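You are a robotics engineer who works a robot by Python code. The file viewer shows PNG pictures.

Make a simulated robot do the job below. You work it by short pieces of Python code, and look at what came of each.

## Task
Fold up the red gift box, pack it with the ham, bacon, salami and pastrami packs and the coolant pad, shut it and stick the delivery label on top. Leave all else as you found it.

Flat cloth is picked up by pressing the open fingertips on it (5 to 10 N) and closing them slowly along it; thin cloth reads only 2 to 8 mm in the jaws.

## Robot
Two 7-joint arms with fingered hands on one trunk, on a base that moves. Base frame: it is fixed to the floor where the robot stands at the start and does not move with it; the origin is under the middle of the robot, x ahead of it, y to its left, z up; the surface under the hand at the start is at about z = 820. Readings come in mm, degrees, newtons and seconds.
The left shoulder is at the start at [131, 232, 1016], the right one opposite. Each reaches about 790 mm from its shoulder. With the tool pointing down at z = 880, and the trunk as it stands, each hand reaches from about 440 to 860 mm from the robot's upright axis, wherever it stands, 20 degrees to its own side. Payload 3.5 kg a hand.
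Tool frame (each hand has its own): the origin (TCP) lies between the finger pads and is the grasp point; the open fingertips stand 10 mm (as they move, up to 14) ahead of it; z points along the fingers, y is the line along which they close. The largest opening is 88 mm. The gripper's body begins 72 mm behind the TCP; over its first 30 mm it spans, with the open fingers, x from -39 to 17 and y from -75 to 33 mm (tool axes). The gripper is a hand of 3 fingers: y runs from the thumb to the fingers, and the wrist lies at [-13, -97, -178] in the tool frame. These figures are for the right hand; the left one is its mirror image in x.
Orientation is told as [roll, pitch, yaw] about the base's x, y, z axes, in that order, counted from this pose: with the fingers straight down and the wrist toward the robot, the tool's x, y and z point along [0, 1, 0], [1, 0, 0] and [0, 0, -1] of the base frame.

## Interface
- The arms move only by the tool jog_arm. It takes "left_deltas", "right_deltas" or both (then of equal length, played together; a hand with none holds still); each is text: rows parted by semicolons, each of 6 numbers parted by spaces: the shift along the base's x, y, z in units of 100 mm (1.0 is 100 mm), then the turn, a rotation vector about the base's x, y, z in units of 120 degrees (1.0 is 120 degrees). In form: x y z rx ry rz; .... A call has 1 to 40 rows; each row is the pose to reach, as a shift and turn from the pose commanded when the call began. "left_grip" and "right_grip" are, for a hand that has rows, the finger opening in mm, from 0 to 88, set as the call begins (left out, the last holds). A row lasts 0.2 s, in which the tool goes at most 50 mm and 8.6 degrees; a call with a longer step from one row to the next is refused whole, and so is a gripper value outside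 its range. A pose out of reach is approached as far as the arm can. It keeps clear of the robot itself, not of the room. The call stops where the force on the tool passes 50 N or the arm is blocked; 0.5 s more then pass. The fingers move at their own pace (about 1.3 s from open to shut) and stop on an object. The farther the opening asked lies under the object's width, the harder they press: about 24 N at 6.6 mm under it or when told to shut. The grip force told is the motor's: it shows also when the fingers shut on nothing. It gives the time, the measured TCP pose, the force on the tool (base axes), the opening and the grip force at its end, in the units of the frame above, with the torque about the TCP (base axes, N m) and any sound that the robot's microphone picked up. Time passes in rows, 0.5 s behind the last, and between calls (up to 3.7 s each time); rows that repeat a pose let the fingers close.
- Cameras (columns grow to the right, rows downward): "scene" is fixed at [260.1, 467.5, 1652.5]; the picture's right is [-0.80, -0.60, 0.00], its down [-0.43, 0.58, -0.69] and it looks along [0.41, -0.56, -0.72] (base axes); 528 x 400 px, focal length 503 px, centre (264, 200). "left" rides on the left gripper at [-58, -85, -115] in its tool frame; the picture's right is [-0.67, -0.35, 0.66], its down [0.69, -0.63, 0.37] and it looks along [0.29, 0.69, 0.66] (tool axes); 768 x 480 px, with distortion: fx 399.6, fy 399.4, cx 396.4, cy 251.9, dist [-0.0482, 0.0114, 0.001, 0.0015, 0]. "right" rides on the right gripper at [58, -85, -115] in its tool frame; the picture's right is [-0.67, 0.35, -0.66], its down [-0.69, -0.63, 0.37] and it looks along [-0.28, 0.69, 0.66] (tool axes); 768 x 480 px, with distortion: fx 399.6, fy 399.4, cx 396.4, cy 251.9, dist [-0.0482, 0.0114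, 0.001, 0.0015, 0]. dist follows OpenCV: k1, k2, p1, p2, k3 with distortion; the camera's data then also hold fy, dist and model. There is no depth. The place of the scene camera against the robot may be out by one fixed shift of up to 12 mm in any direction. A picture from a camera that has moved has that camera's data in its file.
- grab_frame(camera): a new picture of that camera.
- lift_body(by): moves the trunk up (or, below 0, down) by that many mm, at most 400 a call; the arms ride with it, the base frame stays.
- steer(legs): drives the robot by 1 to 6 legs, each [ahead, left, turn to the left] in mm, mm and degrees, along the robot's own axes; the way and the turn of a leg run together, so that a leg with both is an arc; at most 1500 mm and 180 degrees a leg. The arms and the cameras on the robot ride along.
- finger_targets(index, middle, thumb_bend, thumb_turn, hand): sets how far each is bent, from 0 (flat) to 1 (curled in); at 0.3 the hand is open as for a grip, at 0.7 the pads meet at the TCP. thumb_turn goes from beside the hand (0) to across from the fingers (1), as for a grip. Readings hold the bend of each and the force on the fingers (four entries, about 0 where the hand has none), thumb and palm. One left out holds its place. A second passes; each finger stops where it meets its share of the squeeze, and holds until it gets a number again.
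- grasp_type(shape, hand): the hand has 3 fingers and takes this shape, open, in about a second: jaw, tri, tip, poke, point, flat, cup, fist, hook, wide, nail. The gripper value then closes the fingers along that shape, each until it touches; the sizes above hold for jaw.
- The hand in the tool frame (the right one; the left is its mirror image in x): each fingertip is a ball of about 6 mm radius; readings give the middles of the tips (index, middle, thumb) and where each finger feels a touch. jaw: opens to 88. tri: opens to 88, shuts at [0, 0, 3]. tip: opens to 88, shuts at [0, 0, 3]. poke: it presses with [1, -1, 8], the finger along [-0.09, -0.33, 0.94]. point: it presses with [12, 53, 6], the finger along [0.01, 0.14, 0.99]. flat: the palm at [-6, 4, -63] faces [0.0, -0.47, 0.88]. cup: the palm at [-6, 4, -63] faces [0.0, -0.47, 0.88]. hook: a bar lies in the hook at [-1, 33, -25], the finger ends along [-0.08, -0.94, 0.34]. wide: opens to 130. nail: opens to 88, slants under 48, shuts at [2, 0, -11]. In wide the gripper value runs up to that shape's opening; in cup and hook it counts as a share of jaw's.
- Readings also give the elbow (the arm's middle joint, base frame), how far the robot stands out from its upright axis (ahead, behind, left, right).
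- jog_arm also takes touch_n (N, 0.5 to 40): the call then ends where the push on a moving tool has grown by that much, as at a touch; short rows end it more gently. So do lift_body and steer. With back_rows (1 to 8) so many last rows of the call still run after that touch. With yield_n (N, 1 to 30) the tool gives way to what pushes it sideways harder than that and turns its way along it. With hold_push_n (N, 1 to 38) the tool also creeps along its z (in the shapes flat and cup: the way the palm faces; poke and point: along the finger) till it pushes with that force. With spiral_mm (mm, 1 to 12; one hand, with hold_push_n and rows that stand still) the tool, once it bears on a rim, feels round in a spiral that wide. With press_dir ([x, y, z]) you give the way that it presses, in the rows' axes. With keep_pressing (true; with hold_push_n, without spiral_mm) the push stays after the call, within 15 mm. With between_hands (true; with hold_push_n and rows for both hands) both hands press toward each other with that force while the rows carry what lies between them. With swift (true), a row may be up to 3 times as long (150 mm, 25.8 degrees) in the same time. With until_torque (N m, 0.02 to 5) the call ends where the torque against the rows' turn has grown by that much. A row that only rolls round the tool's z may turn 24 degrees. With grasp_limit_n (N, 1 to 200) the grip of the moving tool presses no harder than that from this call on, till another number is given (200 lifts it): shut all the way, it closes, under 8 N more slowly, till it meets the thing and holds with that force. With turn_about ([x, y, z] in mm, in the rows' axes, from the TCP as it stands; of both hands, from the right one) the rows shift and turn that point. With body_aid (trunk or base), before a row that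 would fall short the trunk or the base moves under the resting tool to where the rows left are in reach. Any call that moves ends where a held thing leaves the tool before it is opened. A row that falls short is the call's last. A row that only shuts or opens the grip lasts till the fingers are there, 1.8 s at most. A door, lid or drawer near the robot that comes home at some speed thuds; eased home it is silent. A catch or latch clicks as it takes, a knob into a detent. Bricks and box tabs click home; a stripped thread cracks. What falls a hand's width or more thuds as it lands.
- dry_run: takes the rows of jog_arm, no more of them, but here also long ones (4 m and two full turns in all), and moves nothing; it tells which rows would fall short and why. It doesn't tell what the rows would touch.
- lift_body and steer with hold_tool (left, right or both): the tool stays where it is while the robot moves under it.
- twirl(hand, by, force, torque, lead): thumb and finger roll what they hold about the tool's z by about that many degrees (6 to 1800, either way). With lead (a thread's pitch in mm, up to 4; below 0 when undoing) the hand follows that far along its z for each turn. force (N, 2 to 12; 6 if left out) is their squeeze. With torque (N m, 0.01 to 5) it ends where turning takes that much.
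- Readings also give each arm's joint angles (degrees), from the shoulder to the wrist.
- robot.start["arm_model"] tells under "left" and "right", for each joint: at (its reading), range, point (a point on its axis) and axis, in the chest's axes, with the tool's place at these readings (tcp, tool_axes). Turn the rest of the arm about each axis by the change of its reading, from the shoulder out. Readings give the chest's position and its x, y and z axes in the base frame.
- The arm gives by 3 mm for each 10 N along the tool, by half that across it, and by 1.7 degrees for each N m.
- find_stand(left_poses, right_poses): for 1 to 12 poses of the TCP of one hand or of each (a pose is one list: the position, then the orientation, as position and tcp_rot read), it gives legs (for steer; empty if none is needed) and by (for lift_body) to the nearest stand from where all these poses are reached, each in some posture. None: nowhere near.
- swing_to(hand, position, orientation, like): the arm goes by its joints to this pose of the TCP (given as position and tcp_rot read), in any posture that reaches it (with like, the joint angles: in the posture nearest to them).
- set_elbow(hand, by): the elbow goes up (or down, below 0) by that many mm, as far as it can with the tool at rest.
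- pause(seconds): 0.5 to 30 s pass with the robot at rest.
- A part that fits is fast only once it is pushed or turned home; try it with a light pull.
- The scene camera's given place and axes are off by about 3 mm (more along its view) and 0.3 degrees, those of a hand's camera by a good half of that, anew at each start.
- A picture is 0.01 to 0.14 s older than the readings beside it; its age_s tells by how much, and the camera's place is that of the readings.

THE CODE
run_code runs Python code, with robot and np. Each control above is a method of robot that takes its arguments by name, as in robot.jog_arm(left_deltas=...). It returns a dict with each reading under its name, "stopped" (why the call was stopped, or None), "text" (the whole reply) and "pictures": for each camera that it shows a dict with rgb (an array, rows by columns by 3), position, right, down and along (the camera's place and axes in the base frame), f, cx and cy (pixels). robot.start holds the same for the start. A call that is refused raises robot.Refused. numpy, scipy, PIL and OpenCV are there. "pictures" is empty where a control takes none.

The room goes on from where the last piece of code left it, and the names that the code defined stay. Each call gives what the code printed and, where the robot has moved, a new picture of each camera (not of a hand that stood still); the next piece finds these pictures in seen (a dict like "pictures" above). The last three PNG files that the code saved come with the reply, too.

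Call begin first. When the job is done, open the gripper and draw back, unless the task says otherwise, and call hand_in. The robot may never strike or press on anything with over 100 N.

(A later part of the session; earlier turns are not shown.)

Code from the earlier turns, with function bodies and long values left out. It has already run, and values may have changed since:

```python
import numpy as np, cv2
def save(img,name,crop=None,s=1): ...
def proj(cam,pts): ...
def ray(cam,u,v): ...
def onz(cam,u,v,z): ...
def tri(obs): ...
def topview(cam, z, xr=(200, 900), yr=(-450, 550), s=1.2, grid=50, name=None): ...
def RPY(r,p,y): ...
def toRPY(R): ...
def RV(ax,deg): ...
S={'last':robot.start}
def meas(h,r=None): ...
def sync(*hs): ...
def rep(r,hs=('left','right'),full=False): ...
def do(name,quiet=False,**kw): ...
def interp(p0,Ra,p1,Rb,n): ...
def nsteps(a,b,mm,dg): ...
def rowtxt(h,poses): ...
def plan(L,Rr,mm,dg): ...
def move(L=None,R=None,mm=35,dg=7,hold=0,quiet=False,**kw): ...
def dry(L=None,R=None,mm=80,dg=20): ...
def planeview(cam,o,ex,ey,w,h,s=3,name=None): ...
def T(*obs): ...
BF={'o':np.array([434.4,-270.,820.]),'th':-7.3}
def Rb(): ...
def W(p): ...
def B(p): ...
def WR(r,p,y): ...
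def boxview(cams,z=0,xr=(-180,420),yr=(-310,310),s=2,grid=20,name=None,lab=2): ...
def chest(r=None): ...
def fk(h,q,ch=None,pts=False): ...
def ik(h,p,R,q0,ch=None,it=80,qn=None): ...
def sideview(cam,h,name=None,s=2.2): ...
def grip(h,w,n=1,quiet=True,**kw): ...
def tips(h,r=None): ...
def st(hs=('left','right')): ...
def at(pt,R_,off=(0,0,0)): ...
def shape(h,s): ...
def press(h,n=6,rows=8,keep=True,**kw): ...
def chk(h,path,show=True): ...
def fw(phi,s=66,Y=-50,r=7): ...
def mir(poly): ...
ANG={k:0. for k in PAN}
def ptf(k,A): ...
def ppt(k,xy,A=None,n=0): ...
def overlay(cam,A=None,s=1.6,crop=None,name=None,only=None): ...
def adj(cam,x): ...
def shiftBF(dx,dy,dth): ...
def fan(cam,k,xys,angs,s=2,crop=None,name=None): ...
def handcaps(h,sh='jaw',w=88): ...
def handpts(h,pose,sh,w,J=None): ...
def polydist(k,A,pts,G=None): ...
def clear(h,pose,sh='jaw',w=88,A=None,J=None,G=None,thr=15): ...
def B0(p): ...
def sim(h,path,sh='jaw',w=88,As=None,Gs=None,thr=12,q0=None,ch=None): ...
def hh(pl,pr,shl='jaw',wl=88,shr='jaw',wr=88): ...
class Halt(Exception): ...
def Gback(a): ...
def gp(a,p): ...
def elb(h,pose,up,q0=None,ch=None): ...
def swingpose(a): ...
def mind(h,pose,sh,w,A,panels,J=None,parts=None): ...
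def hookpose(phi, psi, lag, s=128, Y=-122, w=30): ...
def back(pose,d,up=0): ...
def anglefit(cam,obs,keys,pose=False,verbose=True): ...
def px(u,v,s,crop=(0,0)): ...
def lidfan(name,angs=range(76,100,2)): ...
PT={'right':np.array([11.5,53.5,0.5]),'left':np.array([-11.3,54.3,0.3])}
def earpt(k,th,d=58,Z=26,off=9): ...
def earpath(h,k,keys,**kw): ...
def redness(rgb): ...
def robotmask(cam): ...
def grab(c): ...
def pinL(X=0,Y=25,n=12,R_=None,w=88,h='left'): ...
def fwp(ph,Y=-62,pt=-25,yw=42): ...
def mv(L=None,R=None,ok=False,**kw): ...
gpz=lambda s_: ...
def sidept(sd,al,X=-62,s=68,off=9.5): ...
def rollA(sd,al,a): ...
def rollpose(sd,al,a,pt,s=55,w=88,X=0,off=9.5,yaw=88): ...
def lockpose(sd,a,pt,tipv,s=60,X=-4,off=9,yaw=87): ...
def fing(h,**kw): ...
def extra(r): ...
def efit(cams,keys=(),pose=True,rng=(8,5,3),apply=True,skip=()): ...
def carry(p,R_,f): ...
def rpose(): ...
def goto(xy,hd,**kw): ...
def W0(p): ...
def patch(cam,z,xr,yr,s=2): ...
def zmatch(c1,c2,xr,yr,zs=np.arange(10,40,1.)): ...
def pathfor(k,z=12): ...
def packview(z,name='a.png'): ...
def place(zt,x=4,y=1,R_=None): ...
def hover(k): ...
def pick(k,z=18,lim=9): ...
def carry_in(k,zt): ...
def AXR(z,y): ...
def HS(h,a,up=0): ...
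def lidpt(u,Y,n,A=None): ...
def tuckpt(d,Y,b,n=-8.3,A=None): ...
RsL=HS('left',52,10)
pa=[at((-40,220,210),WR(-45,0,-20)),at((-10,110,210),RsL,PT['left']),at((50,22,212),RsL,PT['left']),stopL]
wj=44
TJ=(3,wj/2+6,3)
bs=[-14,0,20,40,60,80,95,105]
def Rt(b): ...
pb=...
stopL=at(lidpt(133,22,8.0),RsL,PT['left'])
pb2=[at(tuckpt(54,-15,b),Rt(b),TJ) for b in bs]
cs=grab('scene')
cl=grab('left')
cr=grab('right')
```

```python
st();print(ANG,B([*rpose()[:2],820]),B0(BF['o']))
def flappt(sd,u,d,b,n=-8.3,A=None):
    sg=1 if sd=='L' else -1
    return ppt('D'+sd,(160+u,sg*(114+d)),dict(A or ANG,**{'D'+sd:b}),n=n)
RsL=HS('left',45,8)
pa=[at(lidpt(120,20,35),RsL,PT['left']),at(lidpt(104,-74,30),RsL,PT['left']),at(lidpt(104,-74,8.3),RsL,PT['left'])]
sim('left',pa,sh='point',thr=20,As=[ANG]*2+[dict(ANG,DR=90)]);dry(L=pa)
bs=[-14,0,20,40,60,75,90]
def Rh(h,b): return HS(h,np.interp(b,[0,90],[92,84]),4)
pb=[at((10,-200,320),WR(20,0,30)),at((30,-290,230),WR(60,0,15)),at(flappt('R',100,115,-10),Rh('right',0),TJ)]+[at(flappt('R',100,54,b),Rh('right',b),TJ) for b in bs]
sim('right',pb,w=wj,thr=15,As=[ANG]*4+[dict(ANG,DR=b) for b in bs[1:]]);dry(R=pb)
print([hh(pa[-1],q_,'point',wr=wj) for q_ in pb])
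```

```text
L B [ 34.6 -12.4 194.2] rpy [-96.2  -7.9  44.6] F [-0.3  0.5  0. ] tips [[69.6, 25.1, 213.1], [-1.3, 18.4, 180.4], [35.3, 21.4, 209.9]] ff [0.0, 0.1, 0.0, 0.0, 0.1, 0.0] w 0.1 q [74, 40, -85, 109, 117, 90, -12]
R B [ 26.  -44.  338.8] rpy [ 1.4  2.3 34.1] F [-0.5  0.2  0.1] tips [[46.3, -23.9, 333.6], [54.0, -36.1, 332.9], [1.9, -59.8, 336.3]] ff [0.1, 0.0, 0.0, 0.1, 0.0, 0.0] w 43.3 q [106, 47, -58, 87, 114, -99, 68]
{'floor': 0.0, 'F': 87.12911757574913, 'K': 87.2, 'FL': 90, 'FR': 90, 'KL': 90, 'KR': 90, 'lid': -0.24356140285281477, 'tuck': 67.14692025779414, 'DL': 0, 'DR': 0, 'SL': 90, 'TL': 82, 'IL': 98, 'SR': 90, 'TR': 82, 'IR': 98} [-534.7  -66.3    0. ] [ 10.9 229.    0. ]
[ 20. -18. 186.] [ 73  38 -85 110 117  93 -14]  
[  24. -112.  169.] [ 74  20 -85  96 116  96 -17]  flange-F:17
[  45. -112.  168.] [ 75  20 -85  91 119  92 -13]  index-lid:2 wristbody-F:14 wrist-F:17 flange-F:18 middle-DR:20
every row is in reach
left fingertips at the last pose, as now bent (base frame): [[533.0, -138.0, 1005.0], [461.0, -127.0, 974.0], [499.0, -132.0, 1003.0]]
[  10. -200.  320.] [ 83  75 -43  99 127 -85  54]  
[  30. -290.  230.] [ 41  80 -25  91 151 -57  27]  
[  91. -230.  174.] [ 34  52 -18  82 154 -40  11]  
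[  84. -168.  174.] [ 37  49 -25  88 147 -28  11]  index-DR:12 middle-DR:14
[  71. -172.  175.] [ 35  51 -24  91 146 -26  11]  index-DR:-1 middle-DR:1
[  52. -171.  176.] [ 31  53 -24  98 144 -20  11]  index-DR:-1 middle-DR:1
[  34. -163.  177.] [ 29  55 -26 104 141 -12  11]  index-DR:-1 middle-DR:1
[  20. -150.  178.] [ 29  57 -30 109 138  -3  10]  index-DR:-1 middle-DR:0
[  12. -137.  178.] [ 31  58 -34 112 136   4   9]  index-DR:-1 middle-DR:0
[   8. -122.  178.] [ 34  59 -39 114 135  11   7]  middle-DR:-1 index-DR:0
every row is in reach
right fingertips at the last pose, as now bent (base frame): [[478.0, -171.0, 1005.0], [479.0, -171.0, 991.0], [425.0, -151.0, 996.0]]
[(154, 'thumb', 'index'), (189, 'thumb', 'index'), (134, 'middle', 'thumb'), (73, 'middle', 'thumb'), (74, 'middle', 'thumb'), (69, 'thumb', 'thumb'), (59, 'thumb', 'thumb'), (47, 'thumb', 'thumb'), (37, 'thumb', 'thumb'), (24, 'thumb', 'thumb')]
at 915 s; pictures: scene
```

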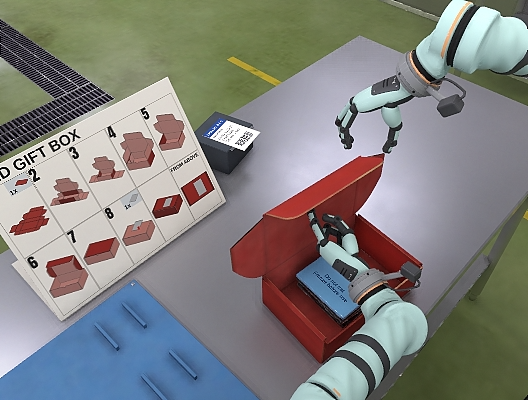

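```python
RsL=HS('left',45,3)
pa=[at(lidpt(120,20,35),RsL,PT['left']),at(lidpt(106,-74,30),RsL,PT['left']),at(lidpt(106,-74,8.3),RsL,PT['left'])]
sim('left',pa,sh='point',thr=20,As=[ANG]*2+[dict(ANG,DR=90)])
def Rh(h,b):
    sg=1 if h=='right' else -1
    return WR(sg*66,-3,sg*np.interp(b,[0,90],[0,-6]))
pb=[at((10,-200,320),WR(20,0,30)),at((30,-290,230),WR(55,0,15)),at(flappt('R',100,115,-10),Rh('right',0),TJ)]+[at(flappt('R',100,54,b),Rh('right',b),TJ) for b in bs]
sim('right',pb,w=wj,thr=15,As=[ANG]*4+[dict(ANG,DR=b) for b in bs[1:]]);dry(L=pa,R=pb)
print([hh(pa[-1],q_,'point',wr=wj) for q_ in pb])
mv(R=pb[:3]);mv(L=pa[:2],mm=20)
cs=grab('scene');cl=grab('left');cr=grab('right')
efit([cs,cr,cl],['lid','tuck'],rng=(8,5,3))
overlay(cr,s=1.3,name='a.png')
```

```text
[ 18. -18. 189.] [ 75  40 -84 113 125  93 -16]  
[  23. -112.  175.] [ 77  22 -84  99 123  97 -20]  
[  44. -112.  173.] [ 77  21 -83  94 126  92 -16]  index-lid:2
[  10. -200.  320.] [ 83  75 -43  99 127 -85  54]  
[  30. -290.  230.] [ 44  82 -27  93 147 -57  30]  
[  90. -230.  176.] [ 45  70 -36  93 126 -27  34]  
[  83. -168.  176.] [ 58  71 -55  98 107 -13  52]  index-DR:12 middle-DR:13
[  71. -172.  177.] [ 58  74 -57 102 104 -10  55]  index-DR:-1 middle-DR:1
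[  52. -171.  178.] [ 55  76 -55 108  73 -10  86]  index-DR:-1 middle-DR:2
[  34. -163.  179.] [ 46  73 -42 113  61 -19  99]  index-DR:-1 middle-DR:3
[  20. -150.  180.] [ 41  69 -36 117  54 -27 107]  index-DR:-2 middle-DR:4
[  12. -138.  180.] [ 39  65 -33 120  50 -33 112]  index-DR:-2 middle-DR:4
[   8. -123.  180.] [ 39  61 -32 121  47 -38 115]  index-DR:-2 middle-DR:4
every row is in reach
left fingertips at the last pose, as now bent (base frame): [[533.0, -138.0, 1007.0], [459.0, -127.0, 983.0], [499.0, -132.0, 1008.0]]
right fingertips at the last pose, as now bent (base frame): [[478.0, -170.0, 1004.0], [477.0, -176.0, 991.0], [424.0, -153.0, 997.0]]
[(147, 'thumb', 'index'), (187, 'thumb', 'index'), (133, 'middle', 'thumb'), (72, 'middle', 'thumb'), (73, 'middle', 'thumb'), (69, 'middle', 'thumb'), (60, 'thumb', 'thumb'), (48, 'thumb', 'thumb'), (38, 'thumb', 'thumb'), (25, 'thumb', 'thumb')]
R B [  89.1 -228.8  176.2] rpy [65.9 -3.2 -0.1] F [0.5 0.2 0.4] tips [[117.1, -222.9, 180.8], [117.4, -228.5, 167.4], [60.5, -225.2, 173.5]] ff [0.1, 0.0, 0.1, 0.0, 0.1, 0.0] w 43.3 q [45, 71, -36, 94, 125, -26, 35]
L B [  21.3 -114.2  173.2] rpy [-92.1  -2.   45. ] F [-0.7 -0.7 -0.2] tips [[57.8, -76.0, 186.8], [-16.5, -84.2, 163.2], [23.4, -80.1, 188.0]] ff [0.0, 0.0, 0.1, 0.0, 0.1, 0.0] w 0.1 q [76, 22, -84, 100, 122, 98, -20]
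fit {'lid': -0.8, 'tuck': 67.6} pose [-1.4  0.6 -0.6] rms 0.74 254
at 922 s; pictures: scene, right, left, a.png
```

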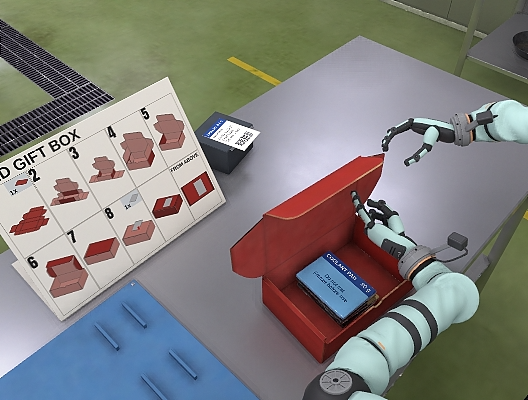

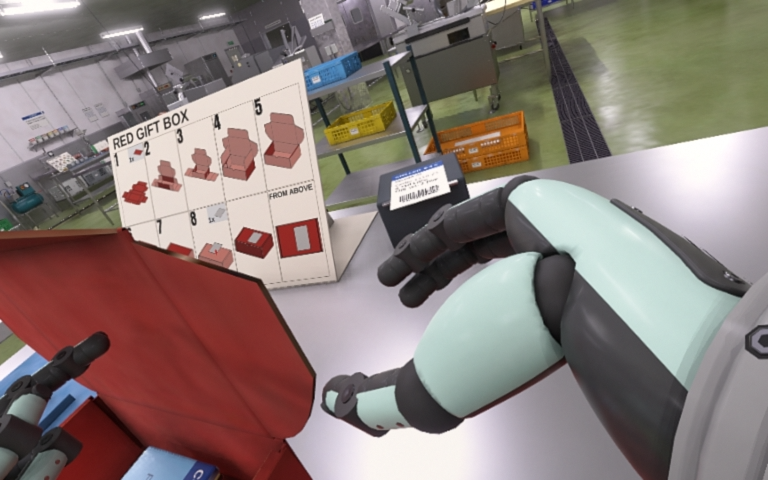

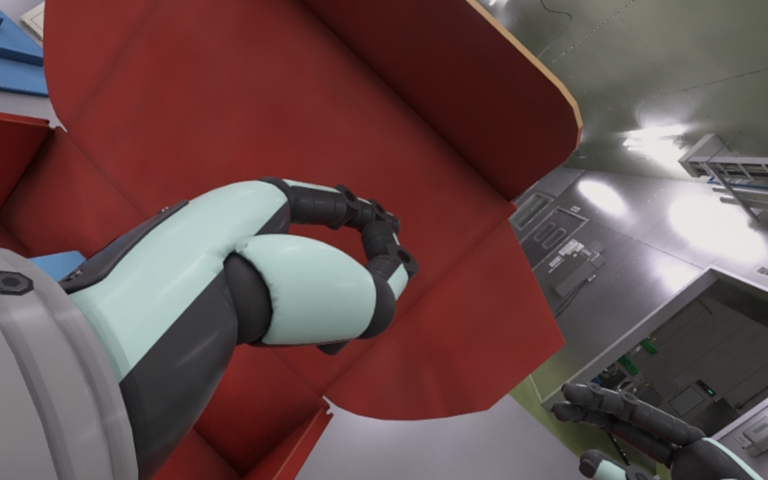

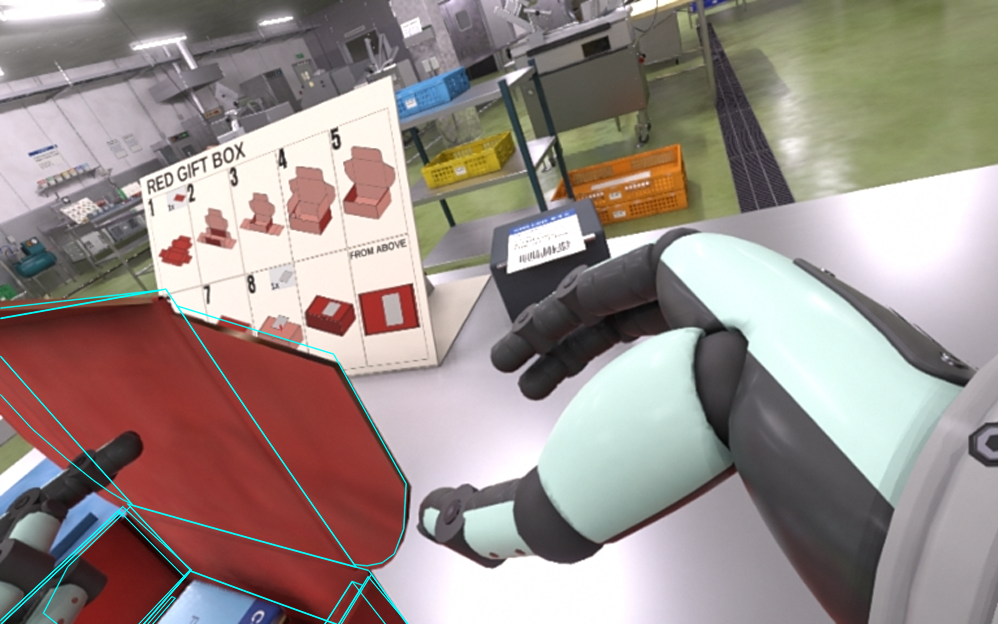

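```python
mv(L=at(lidpt(106,-74,7.5),RsL,PT['left']),mm=8)
pb2=[at(flappt('R',100,54,b),Rh('right',b),TJ) for b in bs]
mv(R=pb2[0],mm=10)
r=mv(R=pb2[1:4],mm=5,dg=3);st(['left'])
cs=grab('scene');overlay(cs,dict(ANG,DR=40),s=3,crop=(220,110,470,380),name='a.png')
r=mv(R=pb2[4:],mm=5,dg=3);st(['left'])
cs=grab('scene');overlay(cs,dict(ANG,DR=90),s=3,crop=(220,110,470,380),name='b.png')
mv(R=[at(flappt('R',100,54,b),Rh('right',b),TJ) for b in(70,45)]+[at(flappt('R',100,115,30),Rh('right',30),TJ)],mm=12)
cs=grab('scene');cl=grab('left');cr=grab('right');ANG['DR']=60
efit([cs,cr,cl],['lid','tuck','DR'],rng=(20,12,8,5,3))
overlay(cs,s=3,crop=(220,110,470,380),name='c.png')
```

```text
L B [  47.9 -114.8  175.1] rpy [-92.1  -2.   45.6] F [-0.2 -1.  -0.2] tips [[84.0, -76.2, 188.7], [9.8, -85.2, 165.1], [49.6, -80.7, 189.9]] ff [0.1, 0.1, 0.0, 0.0, 0.0, 0.0] w 0.1 q [77, 21, -83, 95, 126, 93, -17]
R B [  83.  -167.7  174.3] rpy [65.9 -3.   0. ] F [0.6 0.3 0.7] tips [[111.0, -161.7, 178.8], [111.3, -167.3, 165.4], [54.4, -164.2, 171.7]] ff [0.0, 0.0, 0.0, 0.0, 0.0, 0.0] w 43.3 q [60, 73, -59, 101, 98, -9, 61]
R B [  35.3 -164.   179.4] rpy [65.8 -3.1 -3. ] F [ 2.7 -1.3  0.5] tips [[63.2, -160.3, 183.1], [63.6, -165.1, 170.6], [6.9, -159.0, 176.7]] ff [2.5, 0.0, 0.0, 0.1, 0.1, 0.0] w 44.0 q [42, 71, -38, 115, 59, -23, 101]
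L B [  46.5 -114.1  173.7] rpy [-92.1  -2.   45.6] F [-3.3 -0.9 -0.2] tips [[82.5, -77.3, 188.4], [8.4, -84.4, 163.7], [48.3, -79.9, 188.5]] ff [3.1, 0.1, 0.0, 0.0, 0.0, 0.0] w 80.4 q [77, 21, -83, 95, 125, 93, -17]
R B [   6.5 -124.5  180.6] rpy [65.9 -2.9 -6.7] F [ 0.7 -2.1 -0.5] tips [[33.5, -122.8, 186.1], [34.6, -127.4, 171.7], [-21.5, -117.7, 178.0]] ff [1.6, 0.1, 0.1, 0.1, 0.0, 0.0] w 43.8 q [37, 60, -30, 124, 46, -42, 117]
L B [  48.4 -113.9  173.7] rpy [-92.1  -2.   45.6] F [-0.1  0.8 -0.6] tips [[86.0, -75.3, 186.9], [10.3, -84.2, 163.7], [50.2, -79.7, 188.5]] ff [0.5, 0.1, 0.1, 0.0, 0.0, 0.0] w 0.0 q [77, 21, -83, 95, 126, 93, -17]
R B [  11.2 -219.7  180.2] rpy [66.  -2.9 -2.5] F [-0.2 -0.1 -0.1] tips [[38.9, -216.5, 185.2], [39.4, -220.5, 171.3], [-17.3, -214.9, 177.6]] ff [0.0, 0.1, 0.0, 0.0, 0.0, 0.1] w 44.0 q [40, 87, -44, 118, 68, -6, 90]
fit {'lid': -3.5, 'tuck': 63.2, 'DR': 52.2} pose [ 1.1  4.9 -1.1] rms 0.64 257
at 933 s; pictures: scene, right, left, a.png, b.png, c.png
```

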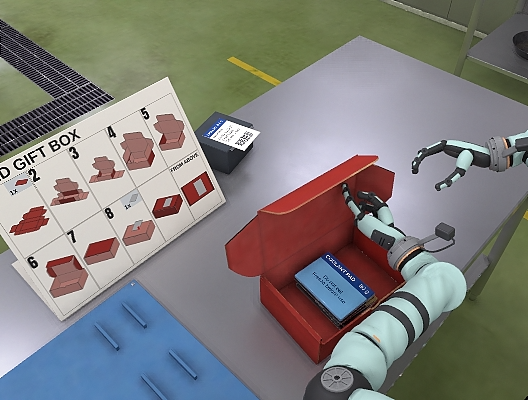

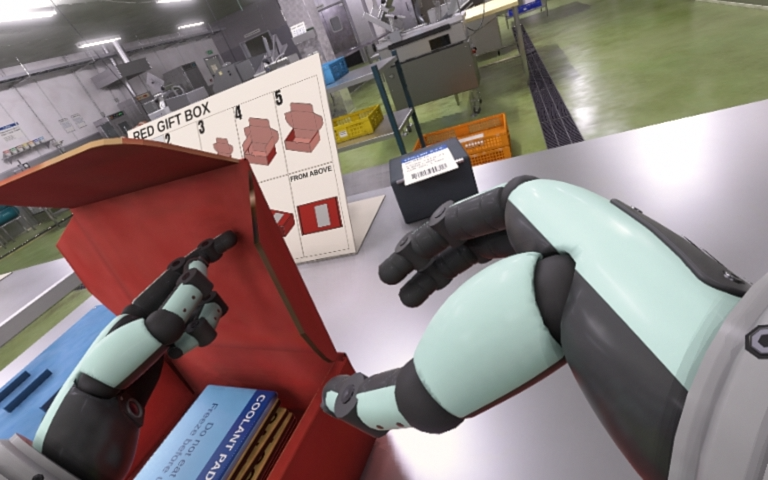

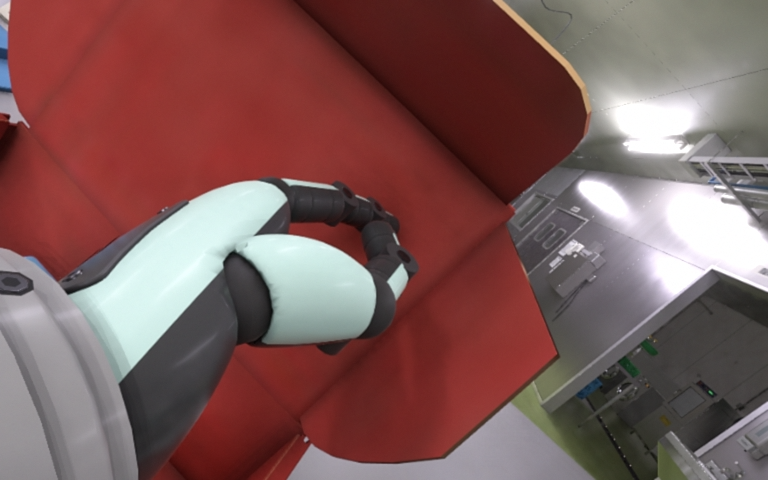

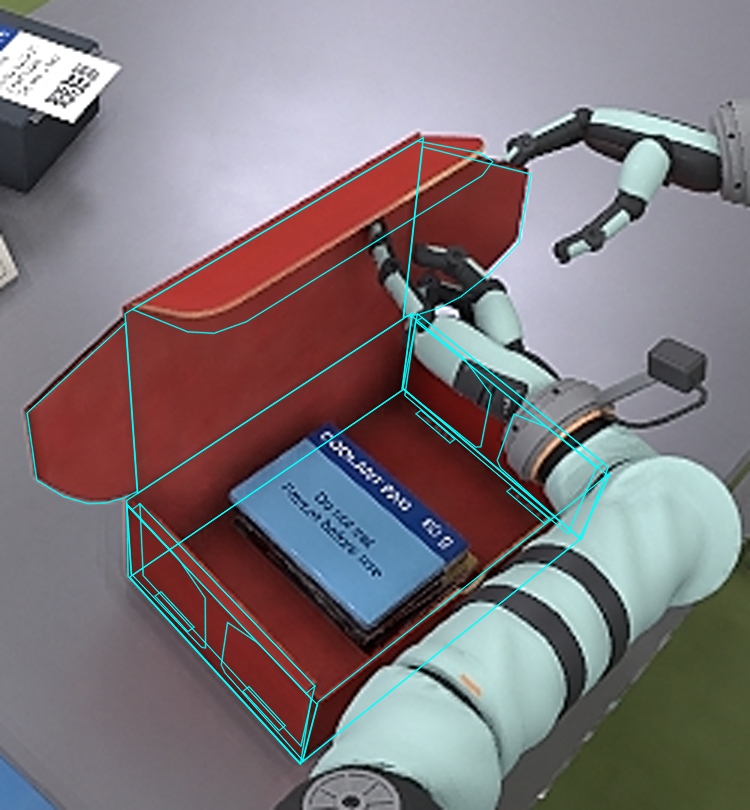

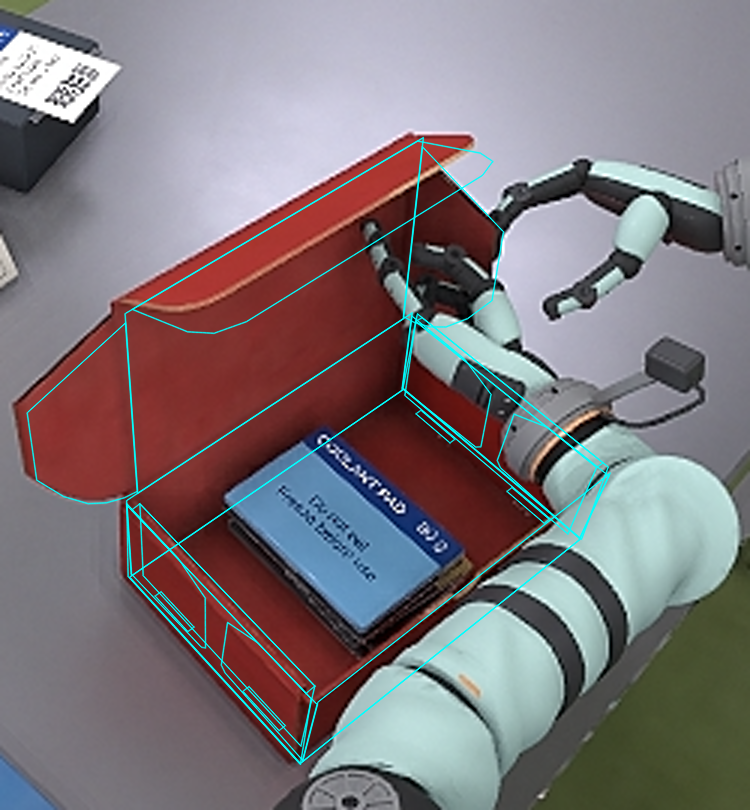

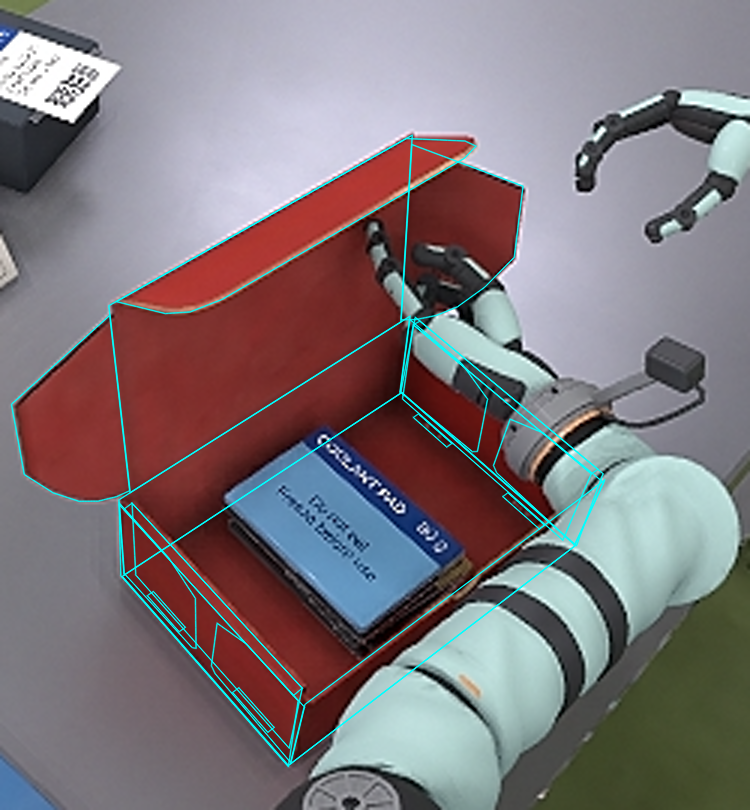

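```python
pa=[at(lidpt(106,-60,45),RsL,PT['left']),at((10,60,200),RsL,PT['left']),at((-40,170,205),WR(-75,-3,20)),at((-30,270,200),WR(-66,-3,0))]
sim('left',pa,sh='point',thr=20);dry(L=pa)
mv(L=pa,dg=6)
shape('left','jaw');grip('left',wj)
mv(R=at((-30,-230,200),WR(66,-3,0)))
goto(W([-530,0,0]),BF['th'])
RsR=HS('right',45,3)
pb=[at((-40,-170,205),WR(75,-3,-20)),at((10,-50,195),RsR,PT['right']),at(lidpt(106,60,45),RsR,PT['right']),at(lidpt(106,74,28),RsR,PT['right']),at(lidpt(106,74,8),RsR,PT['right'])]
sim('right',pb,sh='point',thr=20);dry(R=pb)
TJL=(-3,wj/2+6,3)
pa=[at((20,290,190),Rh('left',0)),at(flappt('L',100,115,-10),Rh('left',0),TJL)]+[at(flappt('L',100,54,b),Rh('left',b),TJL) for b in bs]
sim('left',pa,w=wj,thr=15,As=[ANG]*3+[dict(ANG,DL=b) for b in bs[1:]]);dry(L=pa)
```

```text
[ 15. -99. 177.] [ 75  25 -84 104 122  99 -21]  
[-27.  21. 187.] [ 71  49 -86 125 119  96 -16]  
[-40. 170. 205.] [ 70  89 -80 121 113  19  44]  
[-30. 270. 200.] [  91   88 -106   89    9   49  126]  
every row is in reach
left fingertips at the last pose, as now bent (base frame): [[571.0, 213.0, 1033.0], [529.0, 279.0, 1031.0], [550.0, 239.0, 1043.0]]
L B [-30.9 273.5 198.8] rpy [-66.1  -3.1   0.3] F [ 0.4  0.3 -0.1] tips [[21.3, 269.2, 212.4], [-37.6, 320.8, 210.7], [-6.1, 287.9, 222.6]] ff [0.0, 0.0, 0.1, 0.0, 0.1, 0.0] w 80.6 q [93, 90, -106, 91, 8, 48, 127]
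R B [ -31.4 -228.4  199.8] rpy [65.5 -3.1 -0.3] F [-0.1 -0.1  0. ] tips [[-3.8, -224.2, 204.9], [-3.0, -228.2, 190.9], [-59.9, -224.7, 197.1]] ff [0.0, 0.0, 0.0, 0.0, 0.1, 0.0] w 44.0 q [23, 93, -24, 128, 62, -8, 100]
leg [ 8.2 87.2 -8.1]
None [-26.9 112.5 -16.3]
L B [ 18.4 288.1 199. ] rpy [-66.   -3.3  -8.4] F [ 0.2 -0.5 -1.1] tips [[45.7, 278.5, 203.1], [46.5, 283.4, 190.8], [-10.2, 289.3, 195.7]] ff [0.0, 0.0, 0.1, 0.0, 0.0, 0.1] w 43.2 q [93, 89, -106, 90, 8, 48, 127]
R B [ -55.8 -206.6  200.3] rpy [65.5 -3.2 -8.5] F [0.6 0.2 0.6] tips [[-27.9, -206.3, 205.5], [-27.8, -210.4, 191.5], [-83.6, -198.9, 197.5]] ff [0.1, 0.0, 0.0, 0.1, 0.0, 0.0] w 44.0 q [23, 93, -24, 128, 62, -8, 100]
[ -40. -170.  205.] [ 17  60 -10 132  45 -38 118]  
[-28. -13. 182.] [ 14  -2 -30 123 -27 -49 133]  
[ 14.  97. 177.] [ 24 -18 -31 100 -48 -44 143]  
[ 31. 111. 175.] [ 27 -20 -28  94 -51 -43 146]  
[ 51. 111. 173.] [ 31 -19 -26  90 -51 -41 147]  index-lid:2
every row is in reach
right fingertips at the last pose, as now bent (base frame): [[570.0, 29.0, 998.0], [572.0, 29.0, 985.0], [543.0, 79.0, 991.0]]
[ 20. 290. 190.] [  90   92 -104   97   19   35  125]  
[ 96. 230. 174.] [  90   75 -102   83   23   32  128]  
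[ 89. 168. 175.] [ 89  72 -97  90  30  19 126]  index-DL:12 middle-DL:14
[ 76. 172. 176.] [ 88  74 -95  94  31  17 125]  index-DL:-1 middle-DL:1
[ 57. 171. 178.] [ 83  77 -90 100  35  11 123]  index-DL:-1 middle-DL:3
[ 40. 163. 180.] [ 76  79 -81 106  39   4 120]  index-DL:-2 middle-DL:4
[ 25. 150. 181.] [ 67  79 -69 112  42  -5 119]  index-DL:-2 middle-DL:4
[ 18. 138. 182.] [ 62  77 -61 114  41 -12 122]  index-DL:-2 middle-DL:5
[ 14. 123. 183.] [ 59  74 -57 116  39 -18 125]  index-DL:-2 middle-DL:4
every row is in reach
left fingertips at the last pose, as now bent (base frame): [[549.0, 66.0, 1008.0], [551.0, 71.0, 995.0], [495.0, 79.0, 1001.0]]
at 943 s; pictures: scene, right, left
```

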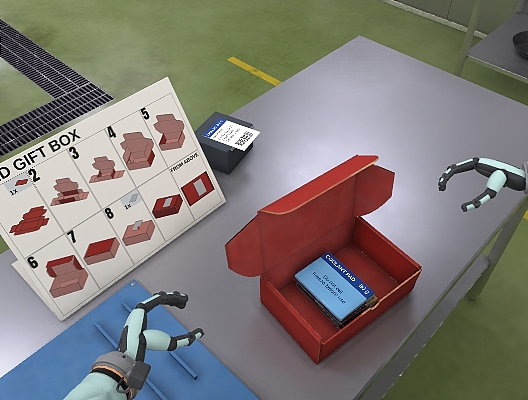

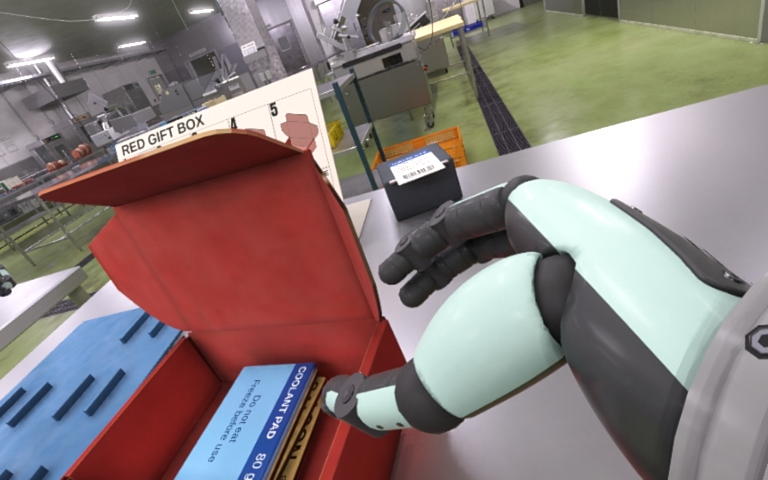

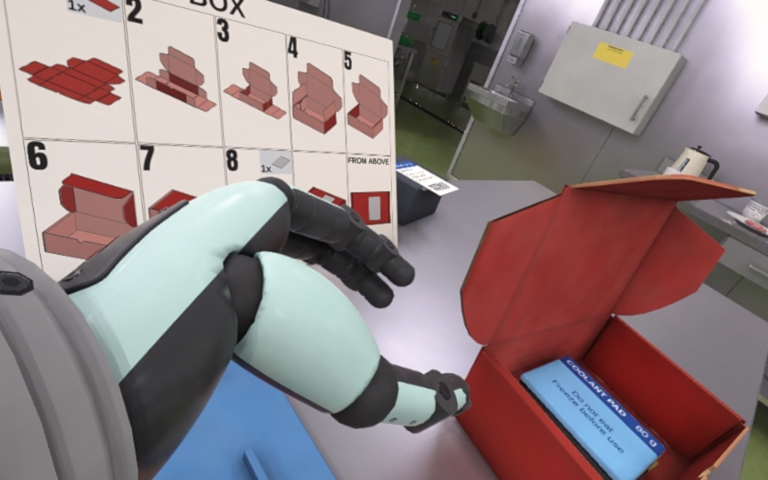

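```python
for nm,RsR in[('a',WR(0,-55,35)),('b',WR(30,-45,45)),('c',WR(0,-45,55))]:
    print(nm)
    pb=[at((-20,-230,215),WR(30,-15,35)),at((-10,-90,195),RsR,PT['right']),at(lidpt(106,50,60),RsR,PT['right']),at(lidpt(106,74,28),RsR,PT['right']),at(lidpt(106,74,8),RsR,PT['right'])]
    sim('right',pb,sh='point',thr=22,As=[ANG]*4+[dict(ANG,DL=90)]);dry(R=pb);print([hh(q_,pb[-1],wl=wj,shr='point') for q_ in pa[-3:]])
```

```text
a
[ -20. -230.  215.] [ 111   90 -113  103  -20   40  125]  
[ -29. -117.  151.] [ 34  65 -43 129 -24 -32 102]  
[ 18.  23. 149.] [ 53  41 -57 114 -14 -46  94]  
[ 50.  47. 145.] [ 57  35 -58 105 -15 -43  94]  
[ 70.  47. 143.] [ 59  34 -58 100 -17 -39  94]  index-lid:2
every row is in reach
right fingertips at the last pose, as now bent (base frame): [[570.0, -5.0, 983.0], [576.0, -18.0, 983.0], [541.0, -20.0, 937.0]]
[(68, 'index', 'index'), (61, 'index', 'index'), (52, 'index', 'index')]
b
[ -20. -230.  215.] [ 111   90 -113  103  -20   40  125]  
[ -27. -121.  153.] [ 66  76 -75 105  18  33  63]  
[ 20.  19. 151.] [ 74  52 -75  94  24  16  66]  wristbody-DR:13 wrist-DR:19
[ 52.  43. 147.] [ 78  45 -78  83  23  20  67]  wristbody-DR:-20 forearm-DR:-8 wrist-DR:-4 palm-lid:18 index-lid:22 middle-lid:22
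[ 72.  43. 145.] [ 80  43 -81  77  21  25  68]  wristbody-DR:-40 forearm-DR:-28 wrist-DR:-22 palm-lid:-2 index-lid:2 middle-lid:2 flange-lid:9 flange-DR:15 thumb-lid:18 wristbody-lid:21 wrist-lid:22
every row is in reach
right fingertips at the last pose, as now bent (base frame): [[570.0, -5.0, 984.0], [580.0, -12.0, 978.0], [538.0, -27.0, 942.0]]
[(68, 'index', 'index'), (61, 'index', 'index'), (53, 'index', 'index')]
c
[ -20. -230.  215.] [ 111   90 -113  103  -20   40  125]  
[ -22. -128.  158.] [ 50  77 -53 118  10   4  65]  
[ 24.  12. 155.] [ 67  53 -64 107  13 -14  69]  
[ 56.  36. 151.] [ 71  47 -67  97  13 -11  68]  
[ 76.  36. 149.] [ 73  45 -68  92  13  -7  67]  index-lid:2 middle-lid:10 wristbody-DR:11 palm-lid:20
every row is in reach
right fingertips at the last pose, as now bent (base frame): [[572.0, -10.0, 986.0], [581.0, -20.0, 985.0], [543.0, -39.0, 946.0]]
[(68, 'index', 'index'), (61, 'index', 'index'), (53, 'index', 'index')]
at 943 s; pictures: scene
```

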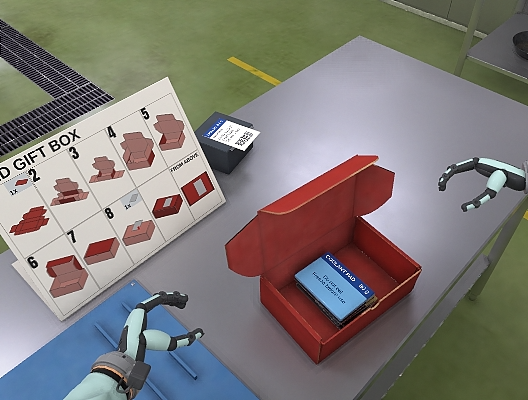

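```python
RsR=WR(0,-55,35)
pb=[at((-50,-190,180),WR(30,-35,15)),at((-10,-90,195),RsR,PT['right']),at(lidpt(106,50,60),RsR,PT['right']),at(lidpt(106,74,28),RsR,PT['right'])]
sim('right',pb,sh='point',thr=22);dry(R=pb)
shape('right','point')
mv(R=pb,dg=6)
mv(L=pa[:2])
cs=grab('scene');cl=grab('left');cr=grab('right')
efit([cs,cr,cl],['lid','tuck','DR'],rng=(8,5,3))
overlay(cl,s=1.3,name='a.png')
```

```text
[ -50. -190.  180.] [ 25  84 -24 129  36 -15  77]  
[ -29. -117.  151.] [ 22  52 -27 128   4 -25  60]  
[ 18.  23. 149.] [ 39  27 -39 113  -1 -38  58]  
[ 50.  47. 145.] [ 44  23 -40 104  -3 -35  58]  
every row is in reach
right fingertips at the last pose, as now bent (base frame): [[551.0, 1.0, 986.0], [556.0, -12.0, 985.0], [522.0, -14.0, 939.0]]
R B [ 49.3  46.5 142.7] rpy [  0.3 -55.   34.7] F [-0.9 -0.1 -0.3] tips [[67.1, 72.9, 185.2], [19.0, 15.8, 164.9], [38.5, 56.4, 176.8]] ff [0.0, 0.0, 0.0, 0.0, 0.0, 0.0] w 80.8 q [43, 22, -39, 105, -3, -35, 57]
L B [ 97.8 232.4 174. ] rpy [-66.2  -3.   -0.1] F [-0.3 -0.8 -0.7] tips [[126.3, 226.8, 178.0], [126.2, 231.8, 165.6], [68.9, 229.5, 170.9]] ff [0.1, 0.1, 0.1, 0.0, 0.0, 0.0] w 43.2 q [90, 76, -101, 83, 22, 32, 128]
fit {'lid': -3.1, 'tuck': 60.9, 'DR': 51.8} pose [ 0.7 -0.6 -0.1] rms 0.66 332
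at 950 s; pictures: scene, right, left, a.png
```

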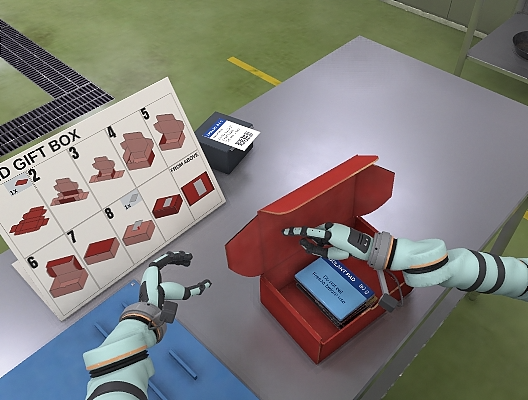

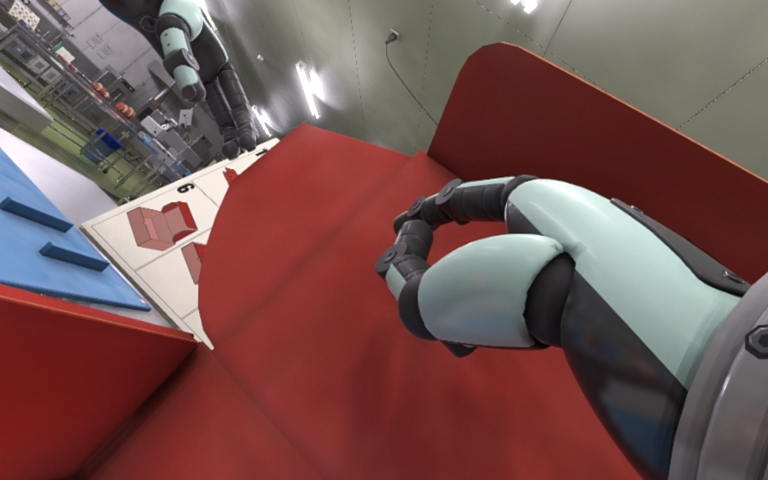

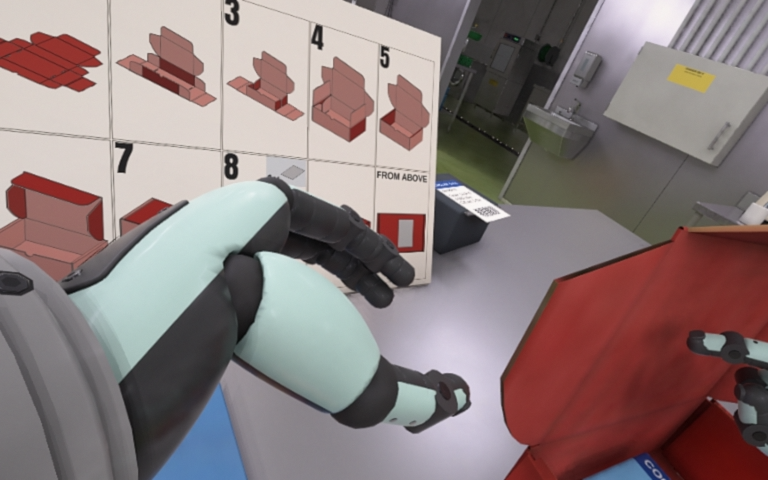

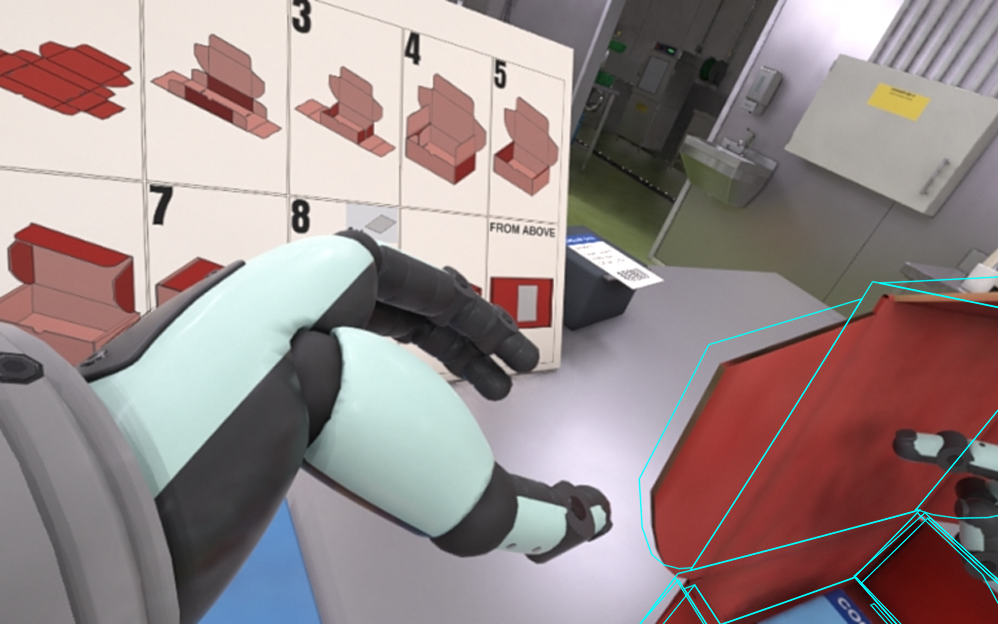

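```python
for c_ in(cl,cr,cs): efit([c_],['lid'],rng=(25,16,8,5,3),apply=False)
cl2=grab('left');print(np.array(cl['position'])-cl2['position'],np.abs(cl2['rgb'].astype(int)-cl['rgb']).mean())
efit([cl2],['lid'],rng=(25,16,8,5,3),apply=False)
overlay(cl2,s=1.3,name='a.png');overlay(cs,s=3,crop=(180,110,470,380),name='b.png');overlay(cr,s=1.3,name='c.png')
```

```text
fit {'lid': -1.8} pose [-11.7   2.5  -3.2] rms 0.22 16
fit {'lid': -2.6} pose [ 0.4 -5.4  1.1] rms 0.30 60
fit {'lid': -3.4} pose [-0.3  0.1 -0. ] rms 0.67 292
[0. 0. 0.] 12.291038230613426
fit {'lid': -1.6} pose [-12.3   3.   -3.4] rms 0.23 16
at 950 s; pictures: a.png, b.png, c.png
```

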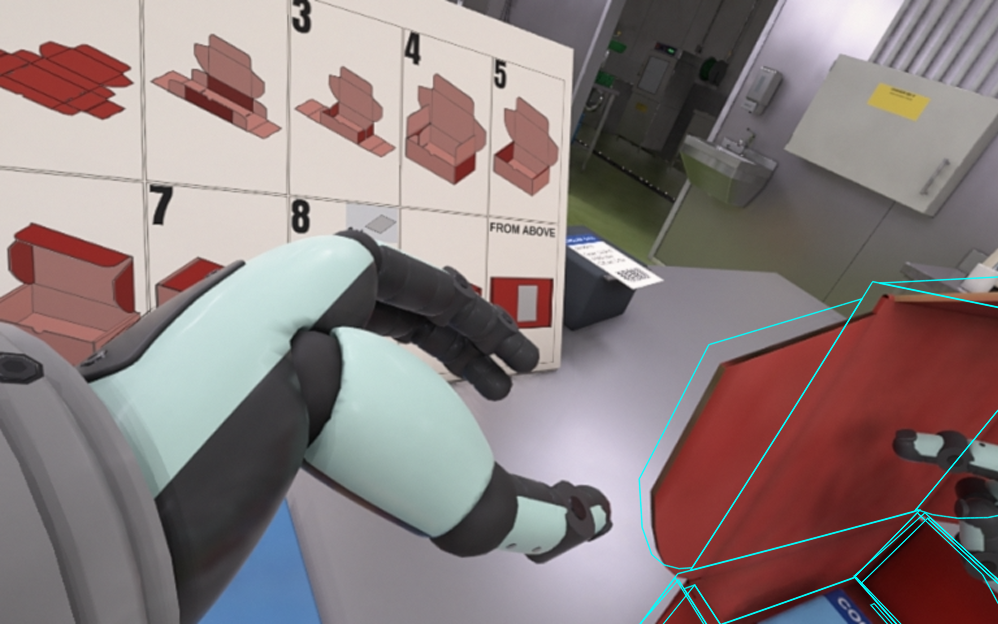

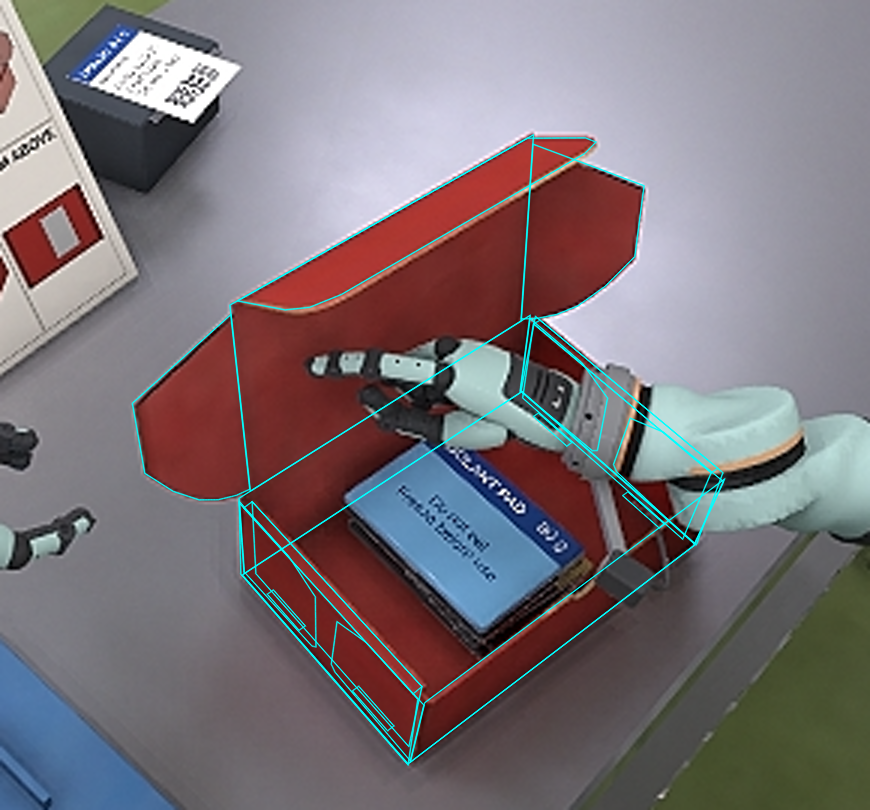

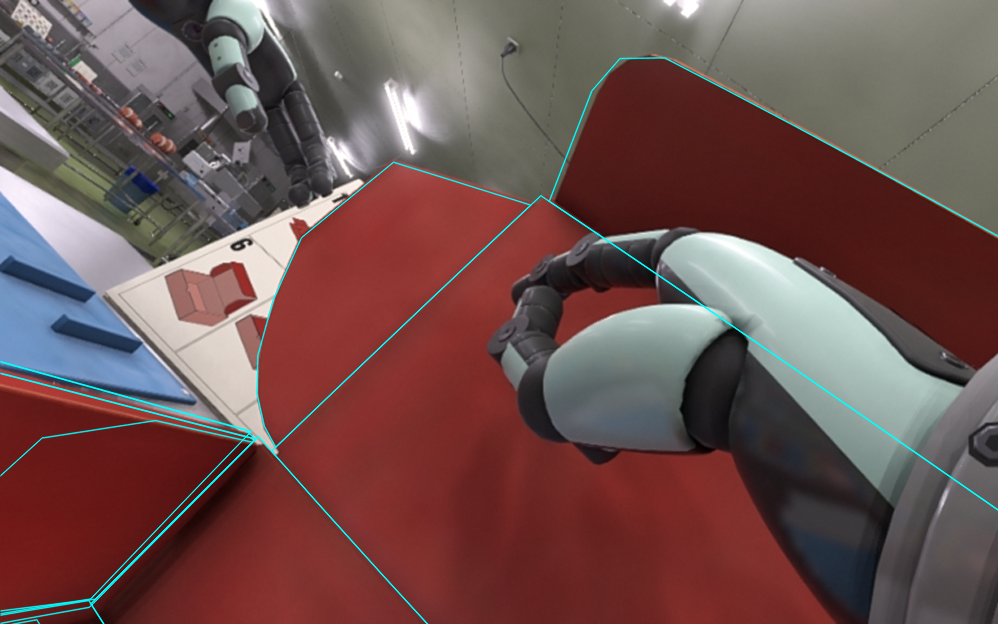

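```python
ANG['lid']=-2.0;shiftBF(-2,0,0)
mv(R=at(lidpt(106,74,8.5),RsR,PT['right']),mm=6);print(S['last']['right_touch'])
pa2=[at(flappt('L',100,54,b),Rh('left',b),TJL) for b in bs]
mv(L=pa2[0],mm=10)
r=mv(L=pa2[1:4],mm=5,dg=3);st(['right'])
r=mv(L=pa2[4:],mm=5,dg=3);st(['right'])
cs=grab('scene');overlay(cs,dict(ANG,DL=90),s=3,crop=(180,110,470,380),name='b.png')
mv(L=[at(flappt('L',100,54,b),Rh('left',b),TJL) for b in(70,45)]+[at(flappt('L',100,115,30),Rh('left',30),TJL)],mm=12)
mv(R=[at(lidpt(106,60,45),RsR,PT['right'])],mm=15)
cs=grab('scene');cl=grab('left');cr=grab('right');ANG['DL']=55
efit([cs,cr,cl],['lid','tuck','DR','DL'],rng=(20,12,8,5,3))
overlay(cs,s=3,crop=(180,110,470,380),name='c.png');overlay(cl,s=1.3,name='a.png')
```

```text
R B [ 66.4  45.6 143.6] rpy [ -0.5 -55.1  35.5] F [-0.2 -0.1 -0.3] tips [[84.0, 72.2, 186.0], [36.1, 14.9, 165.8], [55.4, 55.7, 177.6]] ff [0.0, 0.1, 0.0, 0.0, 0.0, 0.1] w 80.8 q [45, 23, -39, 102, -2, -33, 57]
Traceback (most recent call last):
  File "code157", line 2, in <module>
    mv(R=at(lidpt(106,74,8.5),RsR,PT['right']),mm=6);print(S['last']['right_touch'])
                                                           ~~~~~~~~~^^^^^^^^^^^^^^^
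KeyError: 'right_touch'
at 952 s; pictures: scene, right
```

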